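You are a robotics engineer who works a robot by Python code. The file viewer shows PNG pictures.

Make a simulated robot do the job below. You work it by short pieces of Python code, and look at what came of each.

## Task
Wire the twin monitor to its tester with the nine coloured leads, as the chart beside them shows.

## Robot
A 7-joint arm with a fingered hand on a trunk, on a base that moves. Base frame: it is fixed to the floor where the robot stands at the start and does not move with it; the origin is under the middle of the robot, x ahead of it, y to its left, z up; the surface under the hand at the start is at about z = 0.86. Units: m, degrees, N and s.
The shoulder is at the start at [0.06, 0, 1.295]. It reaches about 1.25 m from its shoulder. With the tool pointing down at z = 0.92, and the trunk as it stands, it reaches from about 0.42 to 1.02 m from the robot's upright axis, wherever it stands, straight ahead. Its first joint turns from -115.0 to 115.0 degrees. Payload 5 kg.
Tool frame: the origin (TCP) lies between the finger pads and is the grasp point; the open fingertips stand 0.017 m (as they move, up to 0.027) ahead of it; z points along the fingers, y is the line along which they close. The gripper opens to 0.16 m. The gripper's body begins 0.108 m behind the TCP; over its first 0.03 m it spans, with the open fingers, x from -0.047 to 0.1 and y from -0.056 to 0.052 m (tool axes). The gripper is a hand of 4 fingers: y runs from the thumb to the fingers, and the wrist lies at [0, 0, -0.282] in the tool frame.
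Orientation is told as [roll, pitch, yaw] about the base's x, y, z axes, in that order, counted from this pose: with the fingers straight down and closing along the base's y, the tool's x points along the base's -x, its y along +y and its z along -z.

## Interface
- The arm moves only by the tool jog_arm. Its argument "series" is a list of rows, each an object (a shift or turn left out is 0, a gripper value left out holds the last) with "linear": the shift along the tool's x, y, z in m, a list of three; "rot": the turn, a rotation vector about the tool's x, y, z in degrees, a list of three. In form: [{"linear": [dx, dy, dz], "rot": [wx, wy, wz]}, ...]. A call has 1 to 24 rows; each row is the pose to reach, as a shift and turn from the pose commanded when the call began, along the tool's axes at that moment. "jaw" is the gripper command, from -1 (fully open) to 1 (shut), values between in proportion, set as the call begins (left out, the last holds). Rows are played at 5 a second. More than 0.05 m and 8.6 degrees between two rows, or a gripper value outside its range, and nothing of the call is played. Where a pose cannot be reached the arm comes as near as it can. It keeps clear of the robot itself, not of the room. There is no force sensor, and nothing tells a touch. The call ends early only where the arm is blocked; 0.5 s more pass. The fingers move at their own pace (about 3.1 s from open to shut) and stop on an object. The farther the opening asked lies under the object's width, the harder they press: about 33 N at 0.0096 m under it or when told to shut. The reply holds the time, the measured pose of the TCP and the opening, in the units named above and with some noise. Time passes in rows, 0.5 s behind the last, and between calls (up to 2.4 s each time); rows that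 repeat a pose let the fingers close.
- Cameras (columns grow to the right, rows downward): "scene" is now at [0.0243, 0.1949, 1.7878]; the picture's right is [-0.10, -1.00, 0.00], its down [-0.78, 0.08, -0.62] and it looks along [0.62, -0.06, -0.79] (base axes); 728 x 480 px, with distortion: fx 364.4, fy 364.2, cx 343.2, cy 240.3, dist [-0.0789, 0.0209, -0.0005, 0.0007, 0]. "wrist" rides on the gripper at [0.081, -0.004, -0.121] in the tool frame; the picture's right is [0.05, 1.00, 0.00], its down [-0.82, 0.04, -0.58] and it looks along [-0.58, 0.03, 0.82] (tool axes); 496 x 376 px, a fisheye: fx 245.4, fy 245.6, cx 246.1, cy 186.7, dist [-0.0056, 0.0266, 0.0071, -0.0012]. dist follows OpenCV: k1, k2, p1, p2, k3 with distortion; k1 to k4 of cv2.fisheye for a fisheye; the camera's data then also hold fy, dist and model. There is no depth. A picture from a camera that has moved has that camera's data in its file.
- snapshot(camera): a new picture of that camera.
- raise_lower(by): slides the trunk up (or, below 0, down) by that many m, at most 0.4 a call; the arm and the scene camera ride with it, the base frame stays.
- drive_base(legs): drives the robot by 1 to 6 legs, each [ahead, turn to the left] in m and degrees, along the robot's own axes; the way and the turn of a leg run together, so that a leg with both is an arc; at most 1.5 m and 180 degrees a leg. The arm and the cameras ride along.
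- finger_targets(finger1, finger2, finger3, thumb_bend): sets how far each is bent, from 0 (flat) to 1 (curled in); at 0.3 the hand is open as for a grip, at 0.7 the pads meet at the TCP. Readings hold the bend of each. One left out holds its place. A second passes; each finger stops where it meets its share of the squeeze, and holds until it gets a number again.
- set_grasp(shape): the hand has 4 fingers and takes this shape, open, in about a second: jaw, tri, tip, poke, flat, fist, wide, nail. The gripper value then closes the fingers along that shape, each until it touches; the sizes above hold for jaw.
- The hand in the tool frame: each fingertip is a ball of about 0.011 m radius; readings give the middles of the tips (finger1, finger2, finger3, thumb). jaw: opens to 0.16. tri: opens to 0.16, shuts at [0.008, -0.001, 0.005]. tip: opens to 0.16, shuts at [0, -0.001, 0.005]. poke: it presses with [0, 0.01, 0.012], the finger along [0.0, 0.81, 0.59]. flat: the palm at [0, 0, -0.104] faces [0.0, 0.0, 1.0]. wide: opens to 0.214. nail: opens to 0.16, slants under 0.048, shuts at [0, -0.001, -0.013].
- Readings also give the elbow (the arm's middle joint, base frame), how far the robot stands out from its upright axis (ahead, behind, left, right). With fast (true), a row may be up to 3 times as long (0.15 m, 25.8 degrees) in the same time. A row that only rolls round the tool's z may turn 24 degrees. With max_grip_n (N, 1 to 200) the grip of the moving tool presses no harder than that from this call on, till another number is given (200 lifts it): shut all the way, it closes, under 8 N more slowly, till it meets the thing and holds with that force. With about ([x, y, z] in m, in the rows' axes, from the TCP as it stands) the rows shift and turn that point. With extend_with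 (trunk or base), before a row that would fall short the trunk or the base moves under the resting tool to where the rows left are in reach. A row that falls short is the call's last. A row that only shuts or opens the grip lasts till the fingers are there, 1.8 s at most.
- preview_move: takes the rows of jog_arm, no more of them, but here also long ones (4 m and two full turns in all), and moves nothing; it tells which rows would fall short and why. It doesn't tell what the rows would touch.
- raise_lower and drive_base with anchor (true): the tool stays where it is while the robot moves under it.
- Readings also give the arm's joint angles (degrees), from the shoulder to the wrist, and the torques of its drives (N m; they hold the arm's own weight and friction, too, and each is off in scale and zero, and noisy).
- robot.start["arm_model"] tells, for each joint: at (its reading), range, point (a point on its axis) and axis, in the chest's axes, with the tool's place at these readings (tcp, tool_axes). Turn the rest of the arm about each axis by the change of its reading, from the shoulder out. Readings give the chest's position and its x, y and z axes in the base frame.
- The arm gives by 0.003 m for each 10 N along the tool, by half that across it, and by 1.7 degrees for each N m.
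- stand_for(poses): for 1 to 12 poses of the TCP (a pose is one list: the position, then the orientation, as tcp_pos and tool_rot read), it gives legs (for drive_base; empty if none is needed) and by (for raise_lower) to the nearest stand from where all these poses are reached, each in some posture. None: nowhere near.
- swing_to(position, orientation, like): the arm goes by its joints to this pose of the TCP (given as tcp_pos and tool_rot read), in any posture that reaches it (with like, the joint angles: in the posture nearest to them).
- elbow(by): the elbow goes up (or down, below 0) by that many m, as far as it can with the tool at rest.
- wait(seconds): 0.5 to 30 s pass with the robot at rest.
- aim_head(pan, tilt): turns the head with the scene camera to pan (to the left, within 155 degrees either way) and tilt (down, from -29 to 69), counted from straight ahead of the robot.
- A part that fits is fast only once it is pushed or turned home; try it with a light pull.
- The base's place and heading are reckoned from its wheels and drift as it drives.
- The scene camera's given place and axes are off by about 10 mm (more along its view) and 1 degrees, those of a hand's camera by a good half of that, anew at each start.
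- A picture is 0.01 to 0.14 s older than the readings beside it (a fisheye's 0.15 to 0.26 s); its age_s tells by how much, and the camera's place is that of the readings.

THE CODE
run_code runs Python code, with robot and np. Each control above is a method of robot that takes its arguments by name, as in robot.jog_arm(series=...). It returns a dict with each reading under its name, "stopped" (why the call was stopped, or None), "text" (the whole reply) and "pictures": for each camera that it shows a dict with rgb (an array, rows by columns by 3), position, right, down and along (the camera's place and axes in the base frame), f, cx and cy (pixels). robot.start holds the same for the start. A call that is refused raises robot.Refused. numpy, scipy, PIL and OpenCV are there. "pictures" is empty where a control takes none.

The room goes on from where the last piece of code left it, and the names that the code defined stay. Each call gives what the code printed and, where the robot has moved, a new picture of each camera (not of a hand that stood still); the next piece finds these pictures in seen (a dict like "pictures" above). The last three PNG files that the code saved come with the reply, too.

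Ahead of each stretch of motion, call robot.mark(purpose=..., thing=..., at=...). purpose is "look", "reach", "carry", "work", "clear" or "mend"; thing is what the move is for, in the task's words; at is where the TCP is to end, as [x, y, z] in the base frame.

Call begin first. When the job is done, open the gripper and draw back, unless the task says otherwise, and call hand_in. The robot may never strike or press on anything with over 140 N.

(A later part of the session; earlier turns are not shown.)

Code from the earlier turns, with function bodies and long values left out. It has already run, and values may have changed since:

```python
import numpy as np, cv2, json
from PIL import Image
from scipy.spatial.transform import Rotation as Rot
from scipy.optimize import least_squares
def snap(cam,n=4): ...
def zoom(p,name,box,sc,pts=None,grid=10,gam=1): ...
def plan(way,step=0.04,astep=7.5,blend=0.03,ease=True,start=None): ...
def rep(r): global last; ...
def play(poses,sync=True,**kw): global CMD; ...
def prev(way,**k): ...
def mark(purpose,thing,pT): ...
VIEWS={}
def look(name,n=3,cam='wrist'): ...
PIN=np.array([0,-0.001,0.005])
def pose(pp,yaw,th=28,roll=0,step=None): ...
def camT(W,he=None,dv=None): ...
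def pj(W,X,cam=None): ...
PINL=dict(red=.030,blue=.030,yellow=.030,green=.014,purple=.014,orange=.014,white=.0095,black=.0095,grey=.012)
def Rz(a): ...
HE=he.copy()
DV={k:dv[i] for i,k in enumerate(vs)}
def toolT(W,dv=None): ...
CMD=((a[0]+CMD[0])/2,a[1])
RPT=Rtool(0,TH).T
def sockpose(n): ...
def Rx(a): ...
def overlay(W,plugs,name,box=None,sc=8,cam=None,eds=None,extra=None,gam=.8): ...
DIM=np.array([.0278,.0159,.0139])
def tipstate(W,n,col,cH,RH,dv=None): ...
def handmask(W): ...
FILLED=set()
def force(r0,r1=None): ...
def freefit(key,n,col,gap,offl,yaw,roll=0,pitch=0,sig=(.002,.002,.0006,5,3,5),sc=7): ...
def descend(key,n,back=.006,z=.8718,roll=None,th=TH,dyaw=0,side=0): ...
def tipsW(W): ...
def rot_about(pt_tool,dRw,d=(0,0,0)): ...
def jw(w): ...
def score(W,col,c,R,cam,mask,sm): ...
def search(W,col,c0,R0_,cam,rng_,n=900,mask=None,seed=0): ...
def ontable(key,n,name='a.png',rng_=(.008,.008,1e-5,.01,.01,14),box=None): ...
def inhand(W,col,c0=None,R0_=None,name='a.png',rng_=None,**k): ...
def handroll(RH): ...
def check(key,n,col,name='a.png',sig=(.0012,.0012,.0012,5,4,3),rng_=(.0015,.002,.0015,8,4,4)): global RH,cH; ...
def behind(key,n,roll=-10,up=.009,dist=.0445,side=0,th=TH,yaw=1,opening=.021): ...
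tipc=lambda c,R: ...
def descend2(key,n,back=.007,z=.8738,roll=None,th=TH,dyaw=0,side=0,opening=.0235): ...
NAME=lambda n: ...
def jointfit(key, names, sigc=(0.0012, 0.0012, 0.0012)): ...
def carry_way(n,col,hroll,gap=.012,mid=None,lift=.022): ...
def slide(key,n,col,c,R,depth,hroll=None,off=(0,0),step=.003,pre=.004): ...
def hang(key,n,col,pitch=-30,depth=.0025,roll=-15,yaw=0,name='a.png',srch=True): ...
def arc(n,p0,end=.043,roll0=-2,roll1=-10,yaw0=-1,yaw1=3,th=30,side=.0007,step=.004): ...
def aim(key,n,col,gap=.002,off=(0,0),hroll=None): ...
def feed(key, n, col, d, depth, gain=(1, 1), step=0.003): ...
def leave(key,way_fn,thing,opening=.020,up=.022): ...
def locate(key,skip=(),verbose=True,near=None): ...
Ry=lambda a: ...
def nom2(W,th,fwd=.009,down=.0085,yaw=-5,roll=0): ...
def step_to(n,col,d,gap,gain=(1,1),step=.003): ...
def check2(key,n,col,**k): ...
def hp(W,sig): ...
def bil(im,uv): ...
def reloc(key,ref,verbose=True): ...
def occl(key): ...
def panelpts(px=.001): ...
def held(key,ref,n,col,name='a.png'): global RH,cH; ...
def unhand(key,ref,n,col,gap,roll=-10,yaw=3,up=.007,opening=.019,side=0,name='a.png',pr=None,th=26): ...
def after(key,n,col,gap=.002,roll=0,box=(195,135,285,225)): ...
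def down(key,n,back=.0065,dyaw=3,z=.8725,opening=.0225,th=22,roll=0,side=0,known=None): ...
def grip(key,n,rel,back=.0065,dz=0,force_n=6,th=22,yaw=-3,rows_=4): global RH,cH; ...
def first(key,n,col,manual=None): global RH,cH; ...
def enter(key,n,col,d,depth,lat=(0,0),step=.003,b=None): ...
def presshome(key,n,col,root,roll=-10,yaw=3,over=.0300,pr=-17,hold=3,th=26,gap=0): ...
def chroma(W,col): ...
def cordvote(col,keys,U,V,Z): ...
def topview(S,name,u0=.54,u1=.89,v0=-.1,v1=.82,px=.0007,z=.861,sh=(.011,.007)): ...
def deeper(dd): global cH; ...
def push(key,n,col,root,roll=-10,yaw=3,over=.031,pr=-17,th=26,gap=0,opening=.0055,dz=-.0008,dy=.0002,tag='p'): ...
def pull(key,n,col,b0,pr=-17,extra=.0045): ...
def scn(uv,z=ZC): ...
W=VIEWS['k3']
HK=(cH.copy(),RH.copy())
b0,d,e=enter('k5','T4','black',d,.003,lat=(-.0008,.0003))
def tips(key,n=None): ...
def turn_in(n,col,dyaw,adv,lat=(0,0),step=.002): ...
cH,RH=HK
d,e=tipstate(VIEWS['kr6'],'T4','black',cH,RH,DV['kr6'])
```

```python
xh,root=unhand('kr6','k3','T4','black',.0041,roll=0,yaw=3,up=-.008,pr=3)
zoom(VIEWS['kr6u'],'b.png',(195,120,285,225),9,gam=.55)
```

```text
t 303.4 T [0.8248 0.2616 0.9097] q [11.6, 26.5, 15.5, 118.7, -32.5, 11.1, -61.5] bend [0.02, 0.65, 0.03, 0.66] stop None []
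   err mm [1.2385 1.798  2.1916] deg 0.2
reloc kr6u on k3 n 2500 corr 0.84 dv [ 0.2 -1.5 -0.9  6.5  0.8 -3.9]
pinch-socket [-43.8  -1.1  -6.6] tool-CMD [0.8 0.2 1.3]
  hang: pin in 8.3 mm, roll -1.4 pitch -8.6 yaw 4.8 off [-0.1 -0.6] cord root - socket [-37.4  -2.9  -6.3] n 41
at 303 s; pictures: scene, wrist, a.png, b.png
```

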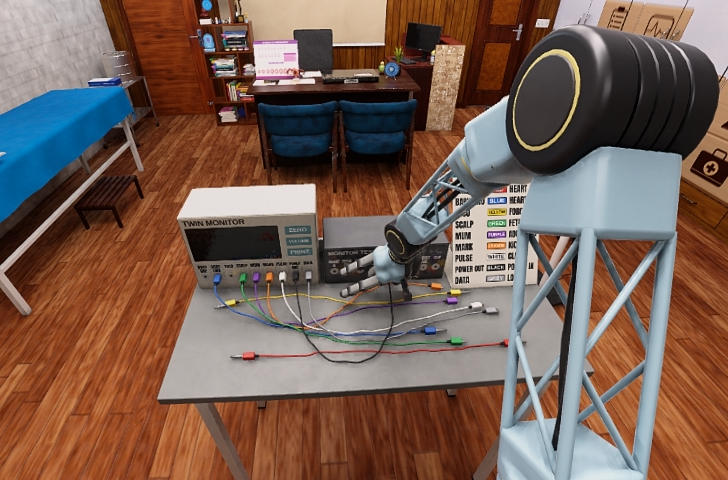

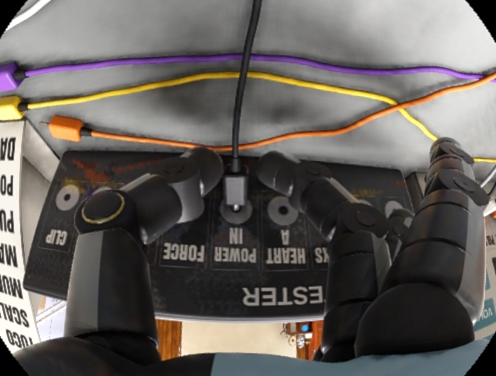

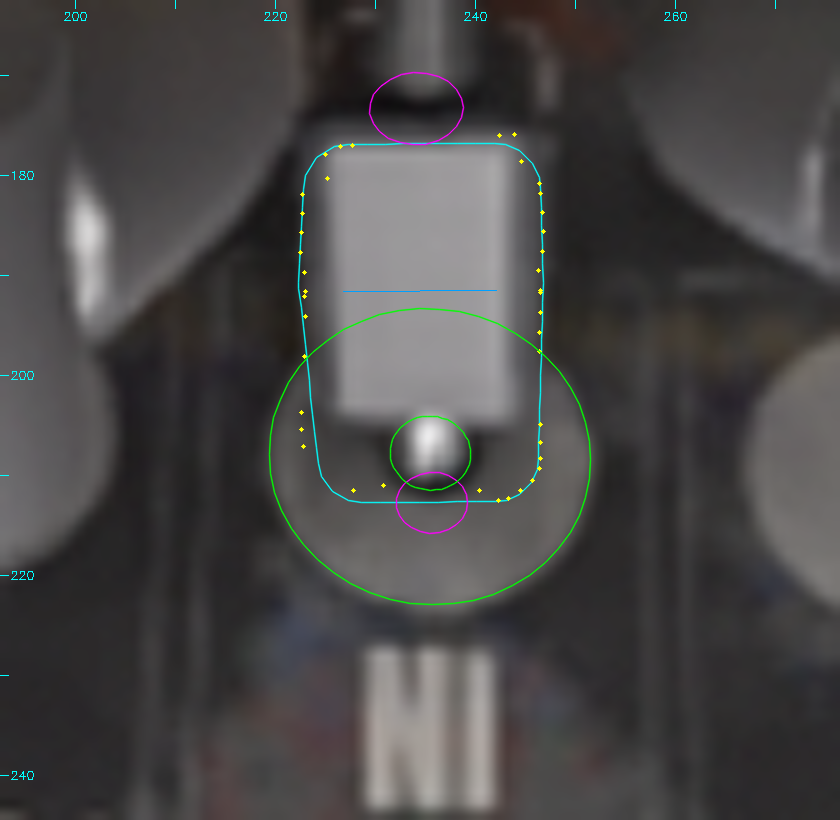

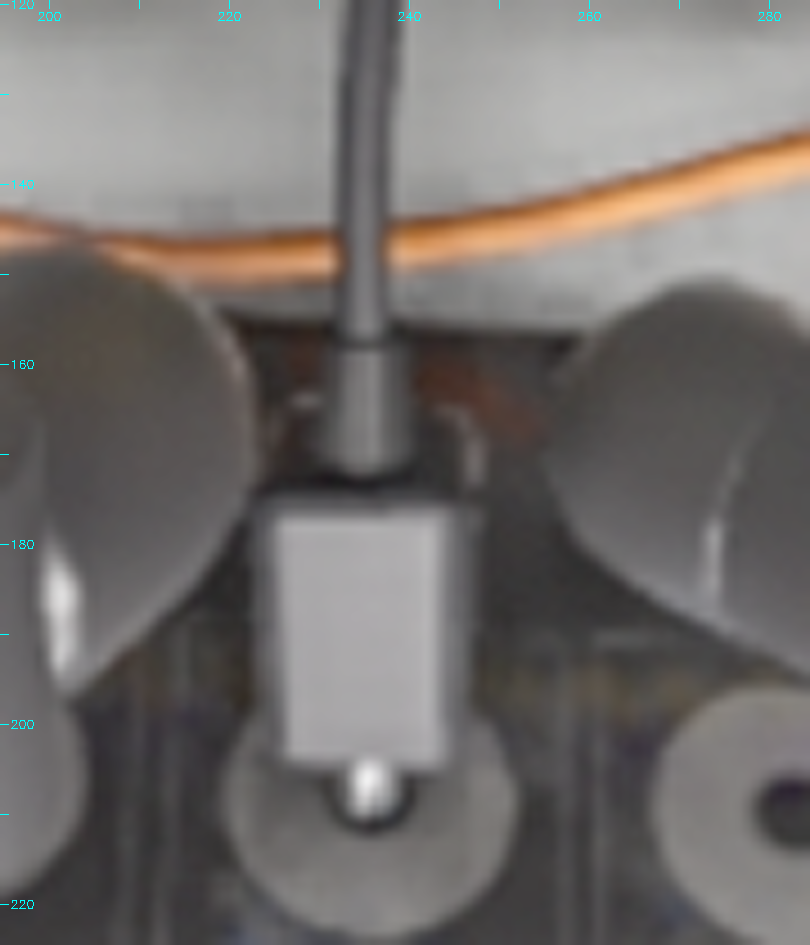

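```python
def hang_pts(key,n,col,rt,ft,cr=None,x0=(.0025,0,-30,3),name='a.png'):
    # rt: middle of rear top edge, ft: middle of front top edge, cr: top of the strain relief's end (pixels)
    W=VIEWS[key]; cam=camT(W,HE,DV[key]); s,Rs_=sockpose(n)
    def P(x):
        R=Rs_@Rot.from_euler('xyz',x[1:4],degrees=True).as_matrix(); return s+R[:,0]*(x[0]-PINL[col]-DIM[0]/2)+Rs_@[0,x[4],x[5]],R
    X0=np.r_[x0,0,0]; sg=np.array([.003,3,12,6,.0004,.0006])
    def F(x):
        c,R=P(x); r=[(pj(W,c+R@[-.0132,0,.0062],cam)[0]-rt)/.5,(pj(W,c+R@[.0132,0,.0066],cam)[0]-ft)/.5,(x-X0)/sg]
        if cr is not None: r.append((pj(W,c+R@[-.024,0,.002],cam)[0]-cr)/1.5)
        return np.concatenate(r)
    z=least_squares(F,X0,x_scale=sg); x=z.x; c,R=P(x); root=c-R[:,0]*(DIM[0]/2+.009)
    print('  hang: pin in %.1f mm, roll %.1f pitch %.1f yaw %.1f'%(x[0]*1000,*x[1:4]),'off',(x[4:]*1000).round(1),'cord root - socket',((root-s)*1000).round(1),'res',z.fun.round(1))
    overlay(W,[(col,c,R)],name,(195,135,285,225),9,cam,[],extra=(cam,[n]),gam=.6); return x,root
xh,root=hang_pts('kr6u','T4','black',(235.2,175.3),(235,205.2),(235,157.5))
tips('kr6u','T4')
```

```text
hang: pin in 1.0 mm, roll 0.3 pitch -20.8 yaw 3.9 off [-0.1 -0.1] cord root - socket [-42.2  -2.6 -16.1] res [-0.2 -0.1  0.3  0.3 -0.5  0.1  0.8  0.2 -0.2 -0.2  0.3 -0.2]
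tips T [[0.785, 0.3809, 0.9103], [0.8265, 0.2801, 0.9029], [0.8395, 0.3823, 0.9345], [0.8275, 0.2379, 0.905]] hand ypr [  0.7 -56.    2.4]
ball surface to panel mm [75.5 33.2 21.  31.7]
at 303 s; pictures: a.png
```

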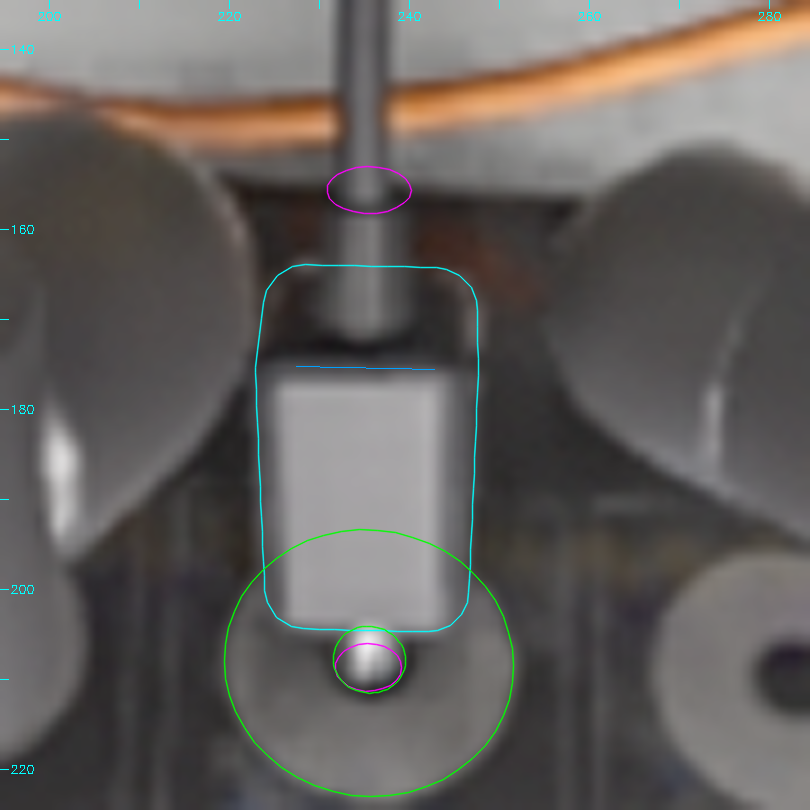

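```python
s,Rs_=sockpose('T4'); a=toolT(VIEWS['kr6u'],DV['kr6u']); dfl=(a[0]-CMD[0])
q=root+[-.0008,0,-.0008]-dfl*[.7,.7,1]
w=pose(q,3,26,0,step=.005); mark('mend','black lead, tester plug',w[0]); b0=last
play(plan([w],ease=False),sync=False,jaw=jw(.014),max_grip_n=7); force(b0)
W=look('kr7'); reloc('kr7','k3'); a=toolT(W,DV['kr7']); print('pinch-socket',((a[0]+a[1]@PIN-s)*1000).round(1),'tool-CMD',((a[0]-CMD[0])*1000).round(1))
x=xh; R=Rs_@Rot.from_euler('xyz',x[1:4],degrees=True).as_matrix(); c=s+R[:,0]*(x[0]-PINL['black']-DIM[0]/2)
cam=camT(W,HE,DV['kr7']); overlay(W,[('black',c,R)],'a.png',(195,140,285,240),9,cam,[],extra=(cam,['T4']),gam=.6); tips('kr7','T4')
```

```text
t 304.9 T [0.8238 0.2602 0.8979] q [10.0, 27.4, 13.5, 118.9, -33.3, 9.7, -60.5] bend [0.01, 0.67, 0.01, 0.67] stop None []
   err mm [-0.7565  1.8517  0.7291] deg 0.11
   force on hand (u,v,z) N [ 0.7 -3.2  1.1]
reloc kr7 on k3 n 2500 corr 0.86 dv [-0.9 -0.2  0.3 -0.6 -1.8  0.6]
pinch-socket [-43.5  -1.7 -17.8] tool-CMD [0.1 1.1 0.5]
tips T [[0.7846, 0.3814, 0.8965], [0.8267, 0.2762, 0.8908], [0.8385, 0.3854, 0.9234], [0.828, 0.2393, 0.8949]] hand ypr [ -0.3 -56.1   3.2]
ball surface to panel mm [75.9 32.9 22.1 31.3]
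at 305 s; pictures: scene, wrist, a.png
```

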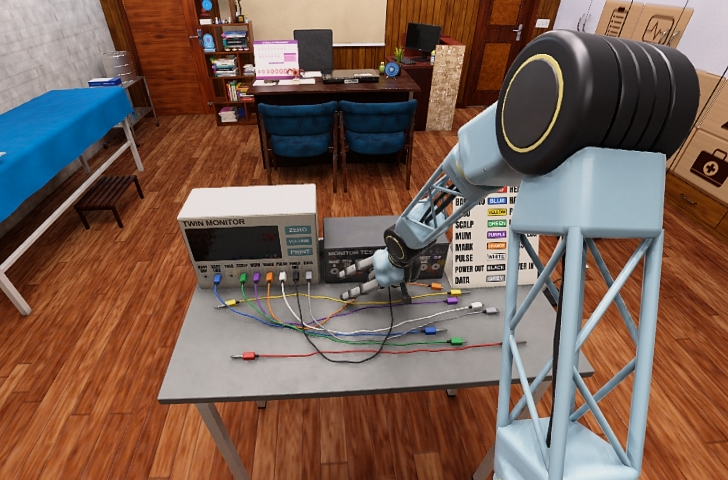

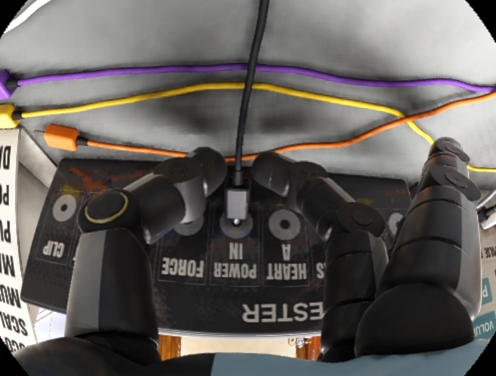

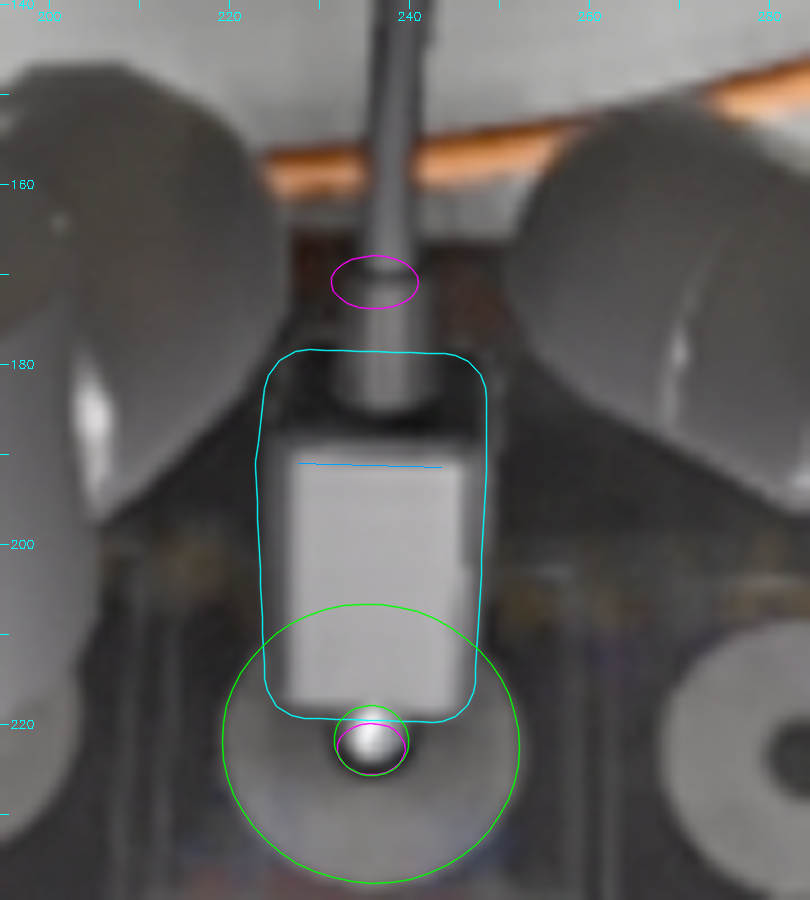

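```python
xh,root=hang_pts('kr7','T4','black',(236.7,189.2),(236,218.7),(237.5,170))
# both views together
def two(keys,obs,n,col,x0=(.002,0,-25,3)):
    s,Rs_=sockpose(n)
    def P(x):
        R=Rs_@Rot.from_euler('xyz',x[1:4],degrees=True).as_matrix(); return s+R[:,0]*(x[0]-PINL[col]-DIM[0]/2)+Rs_@[0,x[4],x[5]],R
    X0=np.r_[x0,0,0]; sg=np.array([.003,3,12,6,.0004,.0006])
    def F(x):
        c,R=P(x); r=[(x-X0)/sg]
        for k,(rt,ft) in zip(keys,obs):
            W=VIEWS[k]; cam=camT(W,HE,DV[k]); r+=[(pj(W,c+R@[-.0132,0,.0062],cam)[0]-rt)/.5,(pj(W,c+R@[.0132,0,.0066],cam)[0]-ft)/.5]
        return np.concatenate(r)
    z=least_squares(F,X0,x_scale=sg); c,R=P(z.x); print(z.x.round(4),((c-R[:,0]*.023-s)*1000).round(1),z.fun.round(1))
two(['kr6u','kr7'],[((235.2,175.3),(235,205.2)),((236.7,189.2),(236,218.7))],'T4','black')
```

```text
hang: pin in -0.1 mm, roll -0.3 pitch -21.4 yaw 3.0 off [ 0.1 -0.2] cord root - socket [-43.1  -1.8 -17. ] res [ 0.1 -0.3 -0.2  0.3 -0.9 -0.1  0.7  0.   0.1 -0.3 -0.1  0.4]
[  0.001    0.1211 -21.4268   3.4415  -0.      -0.0004] [-42.2  -2.2 -17. ] [-0.3  0.   0.3  0.1 -0.  -0.7  1.1 -2.   0.8 -1.  -1.1  1.5 -0.8  1.7]
at 305 s; pictures: a.png
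```

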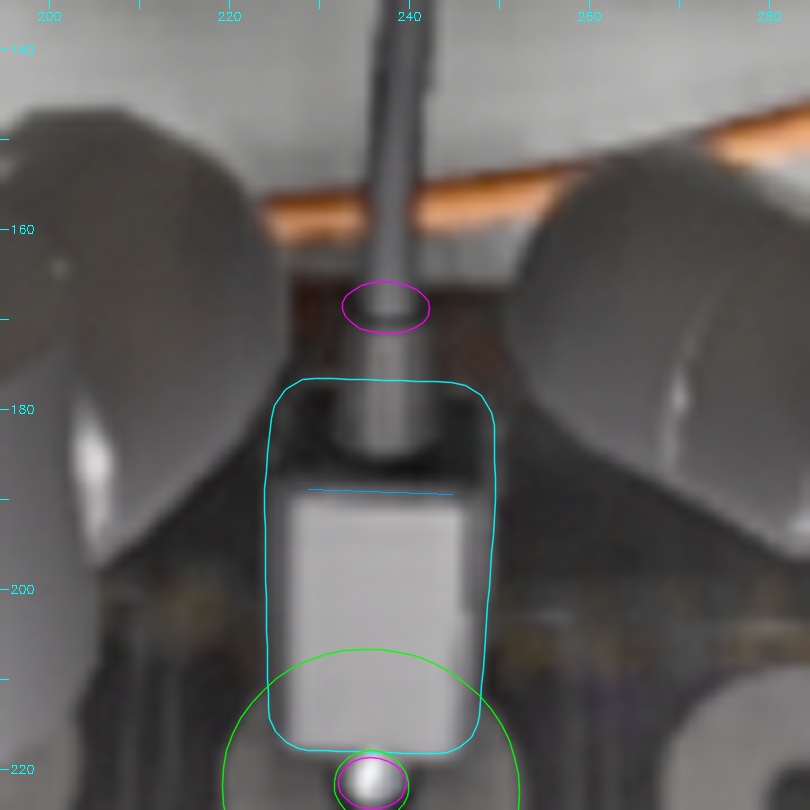

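```python
def arc2(n,p0,end=.0425,th0=26,th1=13,yaw0=3,yaw1=6,roll0=0,roll1=0,offs=np.zeros(3),step=.004,r1=.0012,zf=0.):
    s,Rs_=sockpose(n); an0=np.arctan2(-p0[2],-p0[0]); r0=np.hypot(p0[0],p0[2]); way=[]
    for f in np.linspace(0,1,7):
        an=an0*(1-f); r=r0-r1+(end-r0+r1)*f
        way.append(pose(s+[-r*np.cos(an),p0[1]*(1-f),-r*np.sin(an)+zf*f]-offs,yaw0+(yaw1-yaw0)*f,th0+(th1-th0)*f,roll0+(roll1-roll0)*f,step=step))
    return way
a=toolT(VIEWS['kr7'],DV['kr7']); p0=a[0]+a[1]@PIN-s; offs=(a[0]-CMD[0])*[0,.8,.8]
way=arc2('T4',p0,offs=offs,zf=.0003); b0=last
prev(way,ease=False)
mark('mend','black lead, tester plug',way[-1][0])
play([CMD,CMD]+plan(way,ease=False),sync=False,jaw=jw(.002),max_grip_n=6); force(b0)
im=after('kr8','T4','black',gap=.005,roll=1); Image.fromarray(im).save('a.png'); tips('kr8','T4')
zoom(VIEWS['kr8'],'b.png',(195,130,285,225),9,gam=.55)
```

```text
5 rows
every row is in reach
fingertips at the last pose, as now bent (base frame): [[0.87, 0.008, 0.924], [0.866, -0.104, 0.91], [0.925, -0.011, 0.939], [0.852, -0.139, 0.913]]
t 307.2 T [0.8245 0.2611 0.9164] q [22.0, 31.6, 29.5, 108.6, -26.6, 32.8, -72.5] bend [0.22, 0.69, 0.25, 0.7] stop None []
   err mm [-2.2017  0.8566  0.643 ] deg 0.16
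   force on hand (u,v,z) N [-4.5 -2.3 -3.8]
   tool-CMD [-2.1 -0.2 -1.5] pinch-socket [-44.6  -1.   -1.6] tips 24.5
   kr8 front face (in,left,up) [-8.6 -0.3 -0.1] rpy [-3.9  0.   0.4]
tips T [[0.7868, 0.3567, 0.9042], [0.8253, 0.2715, 0.9078], [0.8445, 0.3595, 0.9164], [0.8272, 0.2471, 0.9106]] hand ypr [ -0.2 -43.    5.9]
ball surface to panel mm [73.6 34.3 15.9 32.1]
at 307 s; pictures: scene, wrist, a.png, b.png
```

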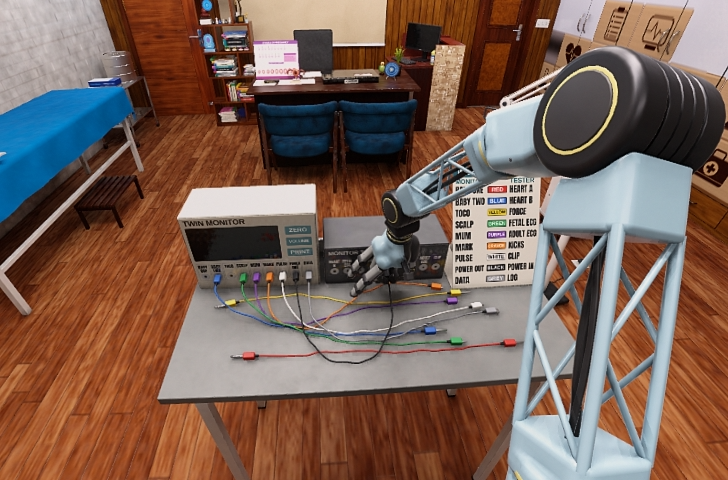

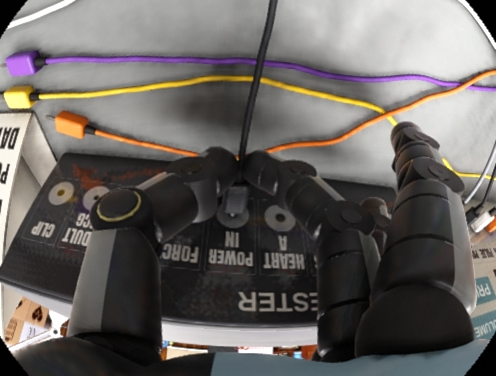

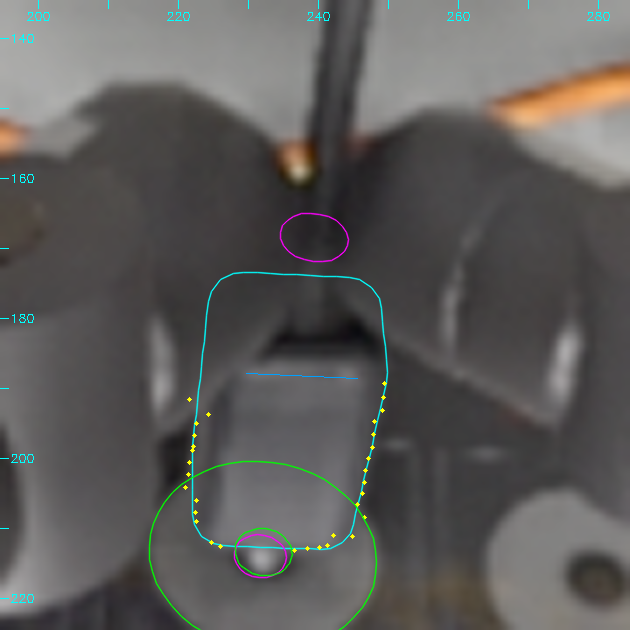

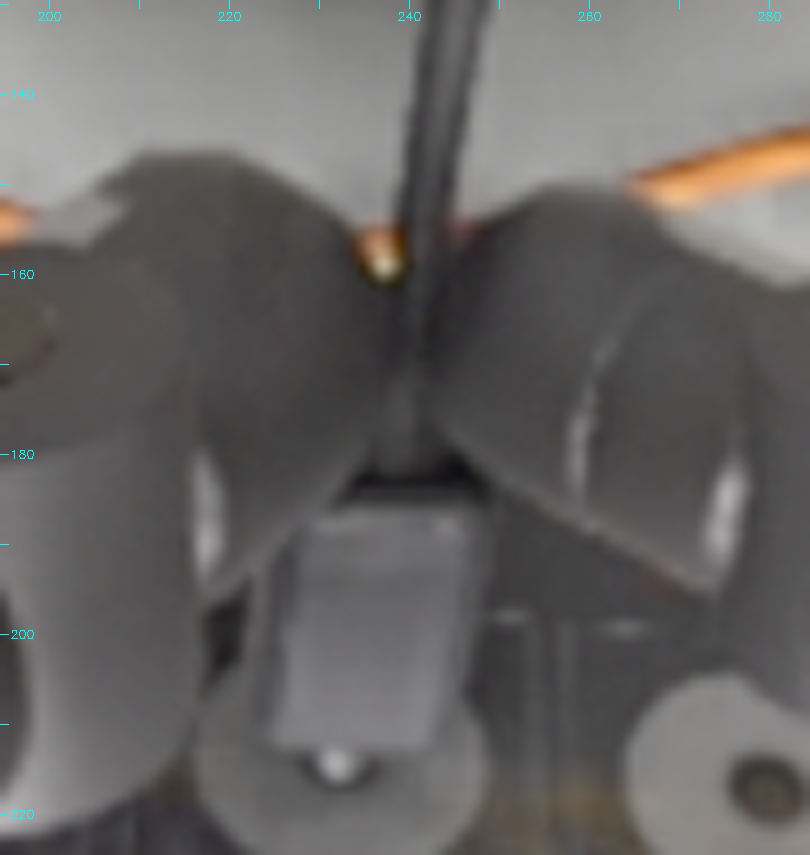

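```python
xh,root=hang_pts('kr8','T4','black',(238,186),(233.3,213),None,x0=(.002,0,-4,1))
```

```text
hang: pin in 1.3 mm, roll -0.2 pitch -3.1 yaw 0.0 off [ 0. -0.] cord root - socket [-44.9   0.4  -2.5] res [ 0.  -0.  -0.1  0.1 -0.2 -0.1  0.1 -0.2  0.1 -0.1]
at 307 s; pictures: a.png
```

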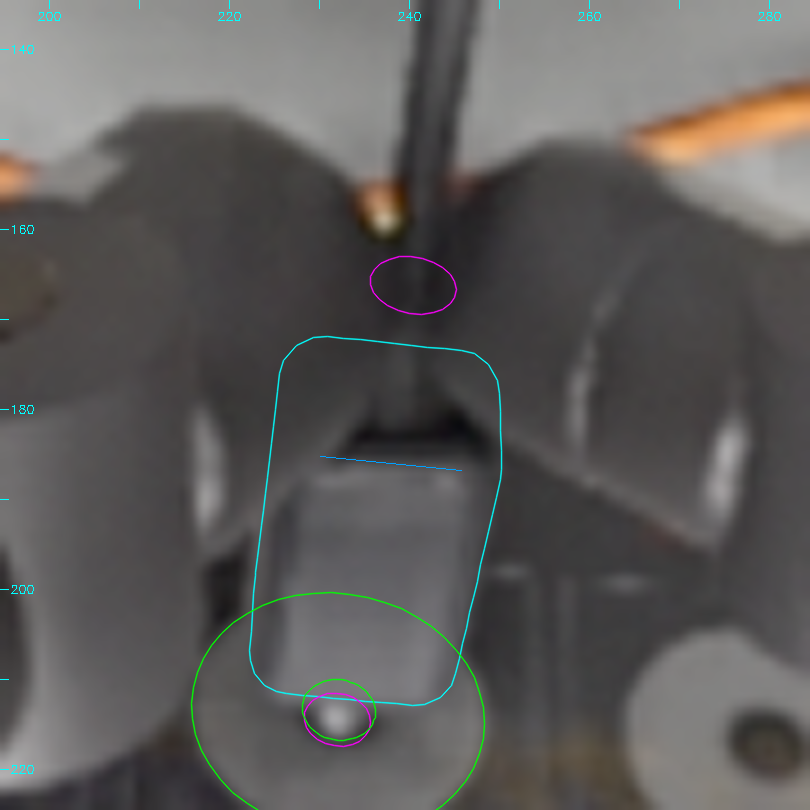

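```python
mark('work','black lead, tester plug',CMD[0]+[.0115,0,.002])
play([(CMD[0]+v,CMD[1]) for v in np.array([[.0005,0,.0018],[.0025,0,.0022],[.0045,0,.0022]])],sync=False); force(b0)
im=after('kr9','T4','black',gap=.004,roll=1); Image.fromarray(im).save('a.png'); tips('kr9','T4')
```

```text
t 308.1 T [0.8282 0.261  0.9198] q [22.0, 31.8, 29.6, 108.0, -26.4, 33.4, -72.6] bend [0.22, 0.69, 0.25, 0.7] stop None []
   err mm [-2.9913  0.7429  1.843 ] deg 0.36
   force on hand (u,v,z) N [-10.1  -2.7  -2.3]
   tool-CMD [-4.2  1.  -0.6] pinch-socket [-42.2   0.1   1.6] tips 24.5
   kr9 front face (in,left,up) [-5.3  1.   0. ] rpy [-6.2  0.1  3.7]
tips T [[0.7888, 0.3578, 0.9079], [0.8276, 0.2727, 0.9109], [0.8467, 0.3607, 0.9197], [0.8296, 0.2482, 0.9137]] hand ypr [  0.1 -42.6   5.9]
ball surface to panel mm [71.5 32.  13.7 29.7]
at 308 s; pictures: scene, wrist, a.png
```

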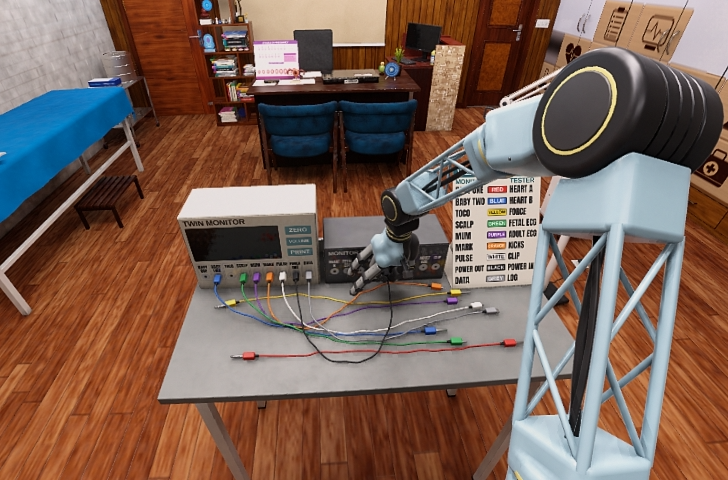

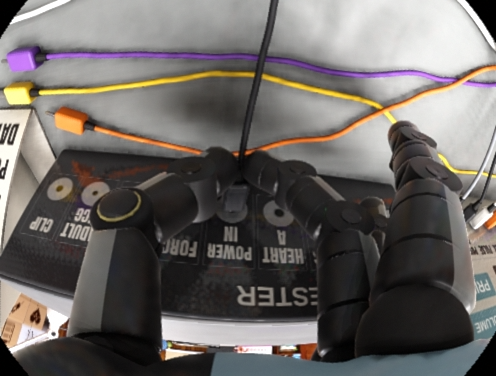

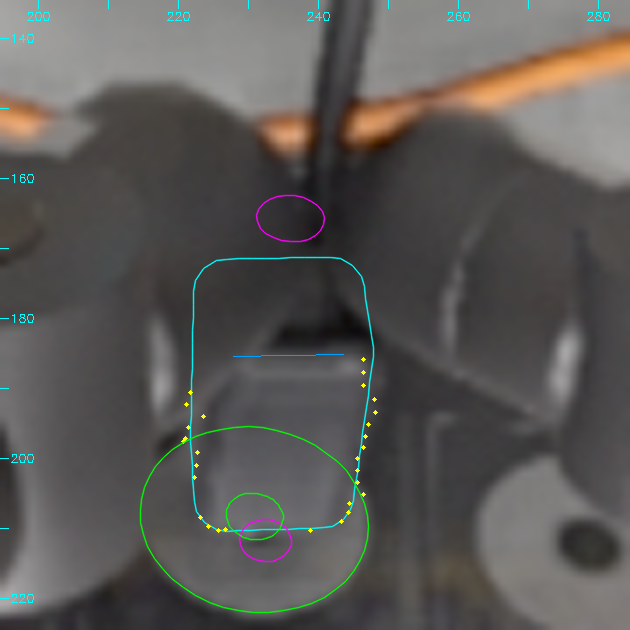

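```python
xh,root=hang_pts('kr9','T4','black',(238.3,186),(232.5,211),None,x0=(.004,0,0,0),name=None)
play([(CMD[0]+v,CMD[1]) for v in np.array([[.002,-.0004,-.0006],[.005,-.0006,-.001],[.008,-.0006,-.001]])],sync=False); force(b0)
im=after('kr10','T4','black',gap=0,roll=0); Image.fromarray(im).save('a.png'); tips('kr10','T4')
zoom(VIEWS['kr10'],'b.png',(195,130,285,225),9,gam=.55)
```

```text
hang: pin in 4.0 mm, roll -1.4 pitch 0.8 yaw -2.0 off [0.2 0.1] cord root - socket [-42.3   2.1   0.6] res [ 0.1  0.  -0.5 -0.1 -0.  -0.5  0.1 -0.3  0.5  0.1]
t 309.0 T [0.8316 0.2596 0.9188] q [21.8, 32.4, 29.5, 107.1, -26.4, 34.1, -72.7] bend [0.22, 0.69, 0.25, 0.7] stop None []
   err mm [-7.6627 -0.0609  1.843 ] deg 0.73
   force on hand (u,v,z) N [-25.9  -5.8   2.9]
   tool-CMD [-7.8  0.9 -0.4] pinch-socket [-37.8  -0.6   0.7] tips 24.5
   kr10 front face (in,left,up) [-1.4  0.5 -0.1] rpy [-3.7  0.1  0.5]
tips T [[0.7933, 0.3571, 0.9071], [0.832, 0.2719, 0.9101], [0.8512, 0.36, 0.9188], [0.8341, 0.2475, 0.9128]] hand ypr [  0.2 -42.4   5.8]
ball surface to panel mm [67.  27.5  9.2 25.3]
at 309 s; pictures: scene, wrist, a.png, b.png
```

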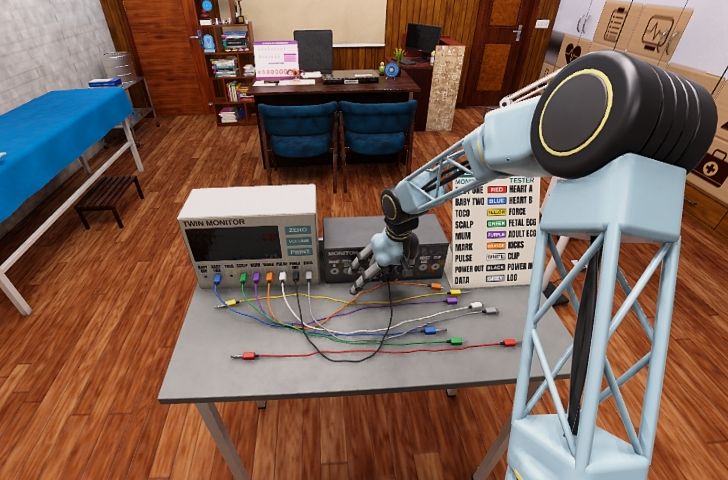

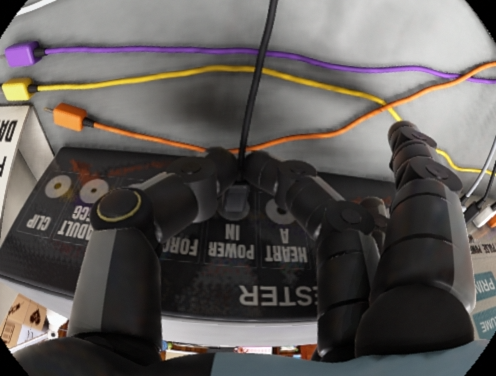

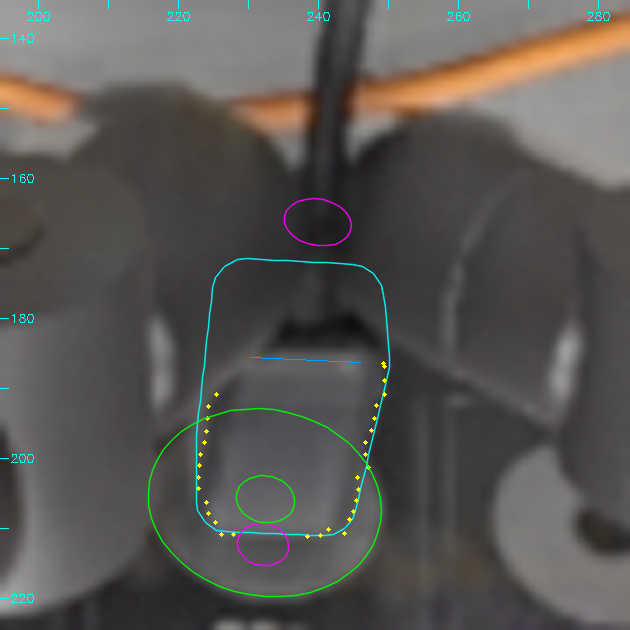

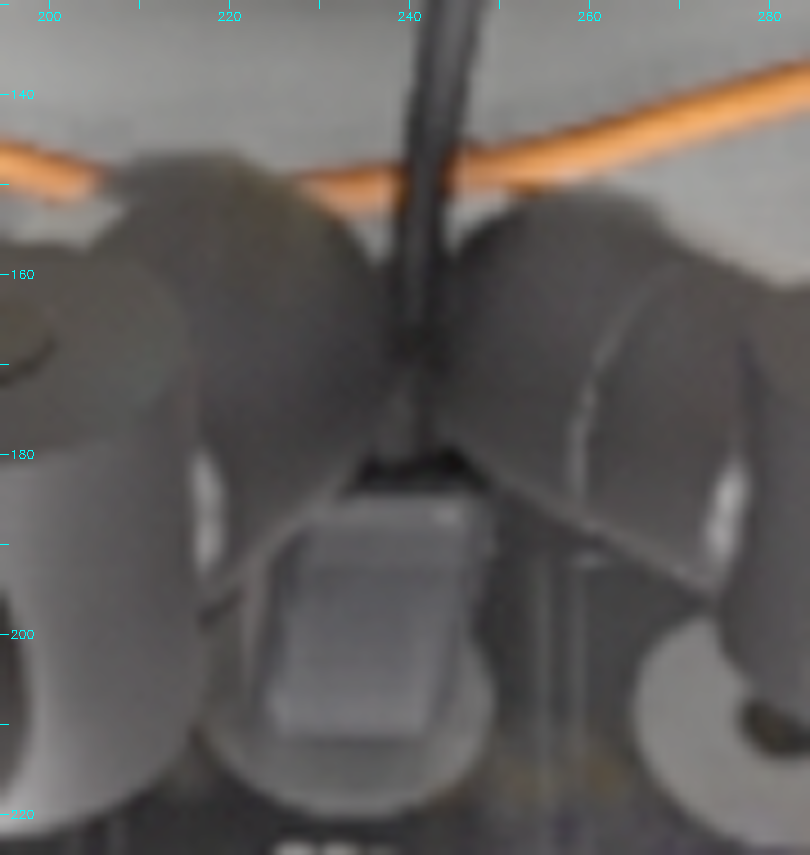

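```python
for k in ['k20','k21','k22','k23','w15','w16','w17','g8p','g8pq','b7','b7q','p24up','p24upq','o11up','o11upq','o12']:
    W=VIEWS[k]; n={'k':'M7','w':'M6','g':'M3','b':'M1','p':'M4','o':'M5'}[k[0]]
    if k in DV:
        a=toolT(W,DV[k]); print(k,W['rd']['time_s'],'pinch',((a[0]+a[1]@PIN-sockpose(n)[0])*1000).round(1),'ff',(W.get('ff',np.zeros(3))*1000).round(1))
ims=[]
for k,n in[('k22','M7'),('kr10','T4')]:
    W=VIEWS[k]; cam=camT(W,HE,DV[k]); s,Rs_=sockpose(n); c=s-Rs_[:,0]*.014
    u,v=pj(W,s,cam)[0].round().astype(int); box=(u-25,v-35,u+25,v+25)
    ims.append(np.vstack([overlay(W,[('black',c,Rs_@Rx(-12 if n[0]=='M' else 0))],None,box,10,cam,[],extra=(cam,[n]),gam=.6),zoom(W,None,box,10,gam=.6)]))
Image.fromarray(np.hstack(ims)).save('a.png')
```

```text
k20 122.0 pinch [-36.8   2.3 -28.1] ff [0. 0. 0.]
k21 124.4 pinch [-43.8  -0.3  -0.7] ff [0. 0. 0.]
k22 126.0 pinch [-36.2   0.1  -0.6] ff [0. 0. 0.]
k23 127.1 pinch [-37.7   0.    0.4] ff [0. 0. 0.]
w15 152.3 pinch [-45.9   0.8  -0.8] ff [0. 0. 0.]
w16 154.1 pinch [-39.3   0.5   0.9] ff [0. 0. 0.]
w17 155.6 pinch [-43.7   0.5   1.4] ff [0. 0. 0.]
g8p 283.9 pinch [-36.9   0.1  -1.2] ff [ 0.4 -0.1  0.2]
g8pq 285.0 pinch [-40.2  -0.2  -0.9] ff [ 0.6 -0.1  0.1]
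b7 258.8 pinch [-37.5   0.3  -0.4] ff [0.5 0.1 0.2]
b7q 259.9 pinch [-39.3  -1.1  -0.1] ff [ 1.  -0.5  0.2]
p24up 233.9 pinch [-36.7   1.    0.4] ff [0.2 0.2 0. ]
p24upq 235.0 pinch [-38.5   0.1  -0.4] ff [-0.4 -0.1  0.1]
o11up 183.8 pinch [-37.4  -0.3   1.7] ff [0. 0. 0.]
o11upq 184.5 pinch [-38.9  -0.5   0.8] ff [0. 0. 0.]
o12 185.0 pinch [-39.9  -0.2   0.5] ff [0. 0. 0.]
at 309 s; pictures: a.png
```

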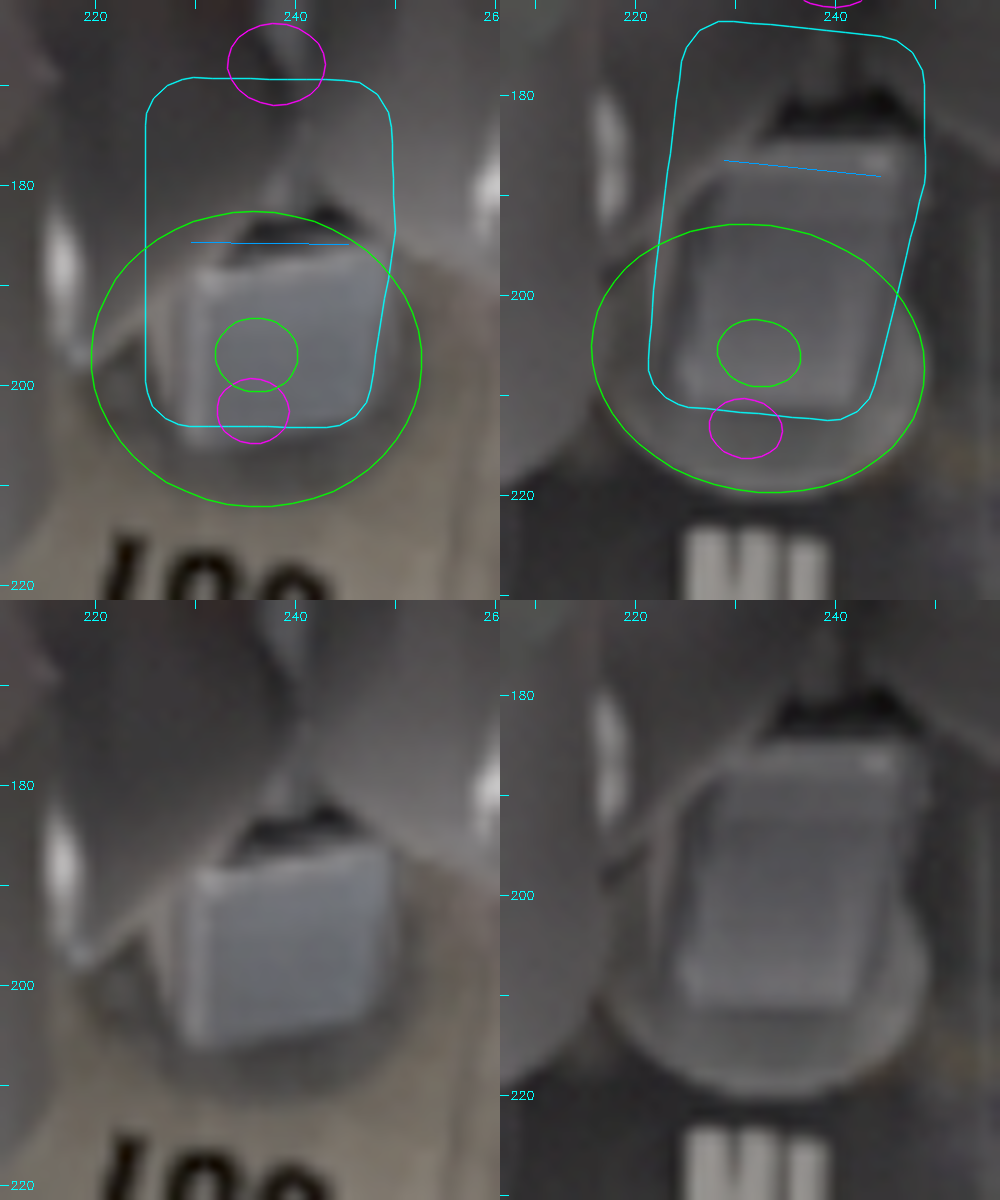

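```python
mark('work','black lead, tester plug',CMD[0]+[.0005,0,0])
play([(CMD[0]+v,CMD[1]) for v in np.array([[-.004,0,0],[-.0075,0,0],[-.0075,0,-.0003],[-.004,0,-.0005],[-.0015,0,-.0007],[.0005,0,-.0007]])],sync=False,jaw=jw(.0052),max_grip_n=7); force(b0)
im=after('kr11','T4','black',gap=0,roll=0); tips('kr11','T4')
def flushview(k,n,col,roll=0,name='a.png'):
    W=VIEWS[k]; cam=camT(W,HE,DV[k]); s,Rs_=sockpose(n); c=s-Rs_[:,0]*.014
    u,v=pj(W,s,cam)[0].round().astype(int); box=(u-25,v-35,u+25,v+25)
    Image.fromarray(np.hstack([overlay(W,[(col,c,Rs_@Rx(roll))],None,box,11,cam,[],extra=(cam,[n]),gam=.6),zoom(W,None,box,11,gam=.6)])).save(name)
flushview('kr11','T4','black')
```

```text
t 310.7 T [0.8371 0.2602 0.9186] q [21.7, 32.6, 29.4, 106.8, -26.6, 33.7, -72.8] bend [0.01, 0.68, 0.03, 0.68] stop None []
   err mm [-2.6041  0.5962  2.343 ] deg 0.14
   force on hand (u,v,z) N [-10.3  -3.3  -0.7]
   tool-CMD [-3.   0.7  0.4] pinch-socket [-32.5  -0.7   0.9] tips 30.7
   kr11 front face (in,left,up) [-0.5  0.5  0. ] rpy [-5.9  0.1 -1.7]
tips T [[0.7912, 0.3819, 0.925], [0.8372, 0.2737, 0.91], [0.8498, 0.3863, 0.9375], [0.8391, 0.243, 0.9127]] hand ypr [  0.1 -42.9   5.9]
ball surface to panel mm [69.3 22.3 10.8 20.2]
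at 311 s; pictures: scene, wrist, a.png
```

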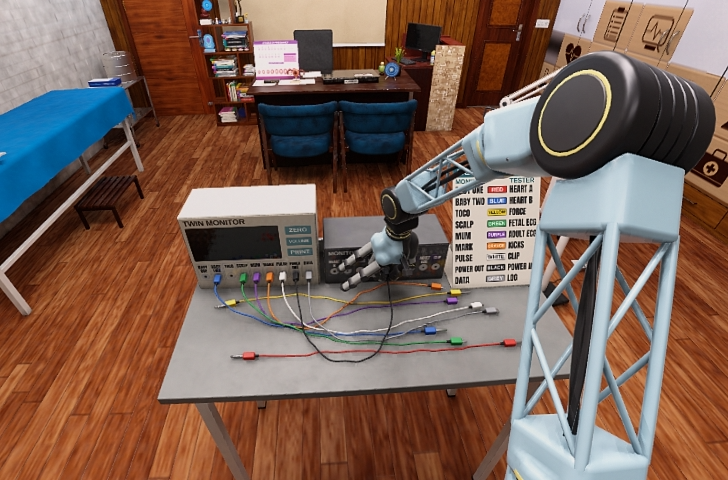

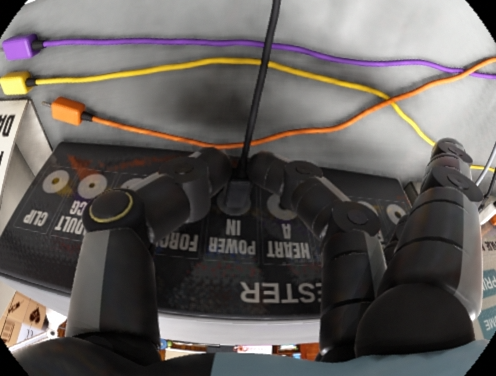

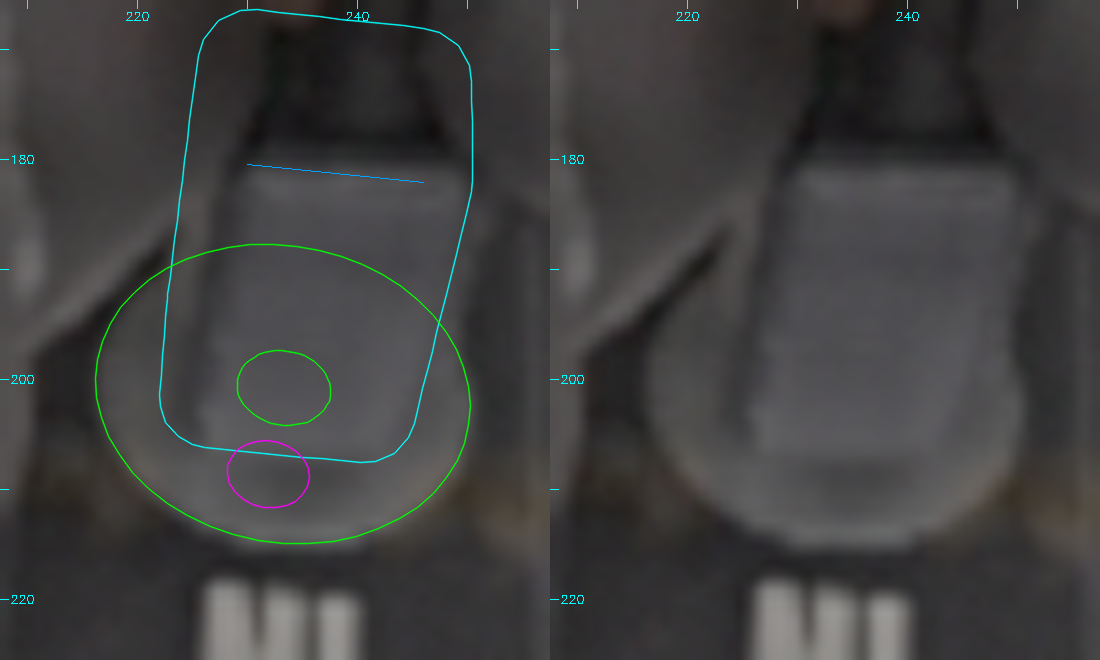

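```python
F=pull('kr11','T4','black',b0,pr=0,extra=.009); flushview('kr11q','T4','black',name='b.png')
```

```text
t 312.0 T [0.8301 0.2609 0.918 ] q [21.8, 31.7, 29.4, 108.3, -26.7, 32.5, -72.4] bend [0.26, 0.71, 0.23, 0.68] stop None []
   err mm [2.3103 1.2194 1.743 ] deg 0.32
   force on hand (u,v,z) N [11.1  0.4 -8.3]
   tool-CMD [ 2.8  1.9 -0.1] pinch-socket [-38.7   0.5   0.3] tips 25.1
   kr11q front face (in,left,up) [-0.4  3.   0. ] rpy [-1.2 -0.   8.3]
at 312 s; pictures: scene, wrist, a.png, b.png
```

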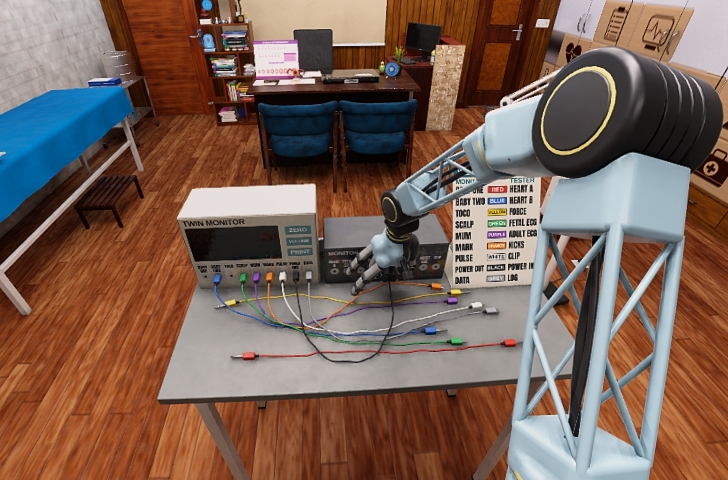

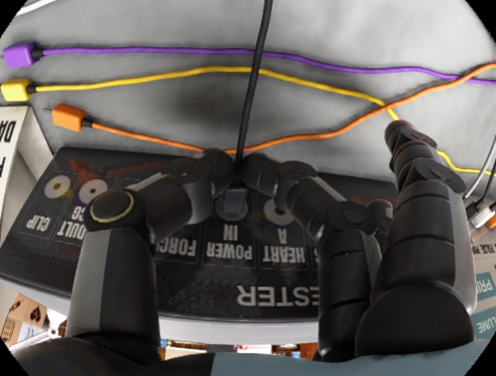

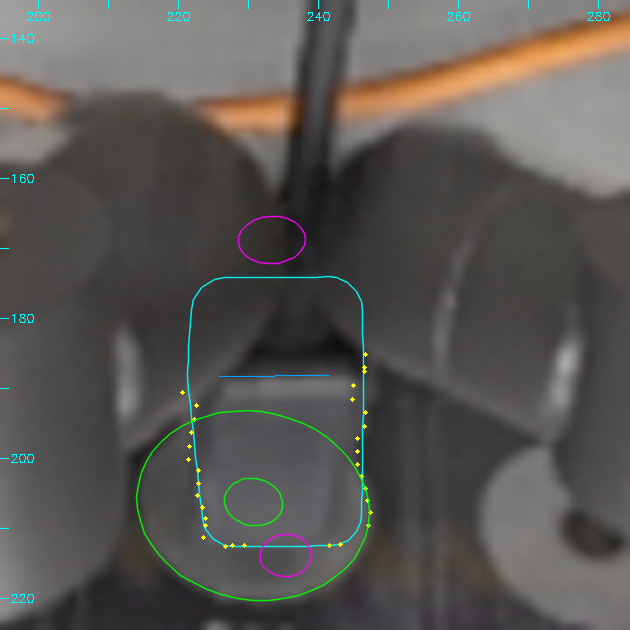

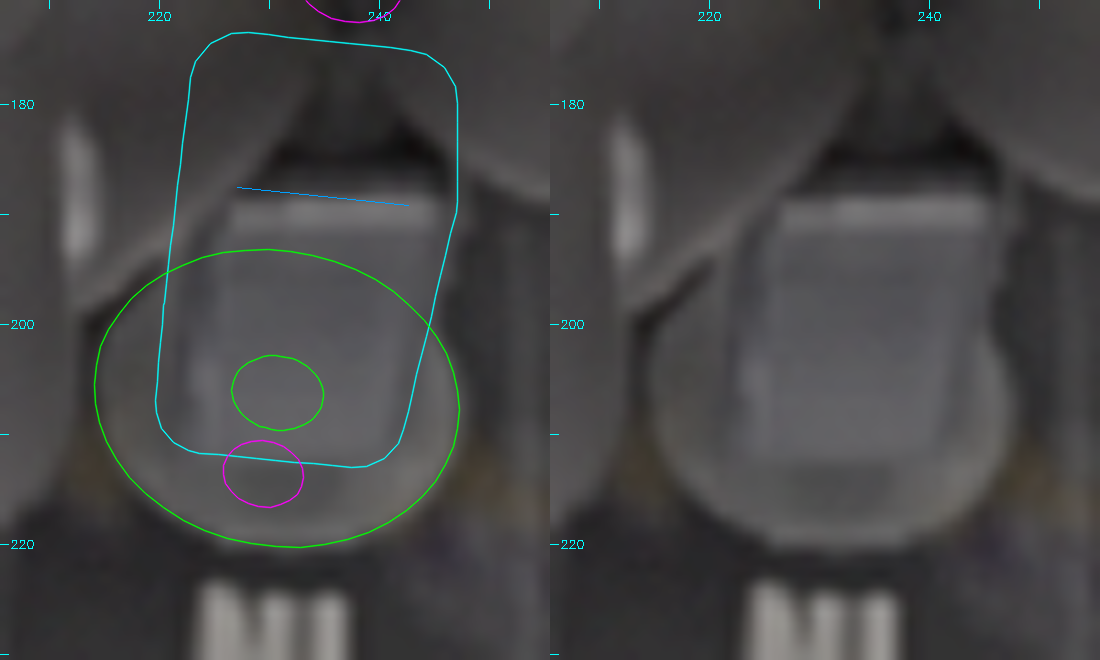

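```python
FILLED.add('T4')
S=snap('scene',8); topview(S,'a.png',u0=.58,u1=.89,v0=-.08,v1=.50,px=.00042)
```

```text
at 312 s; pictures: a.png
```

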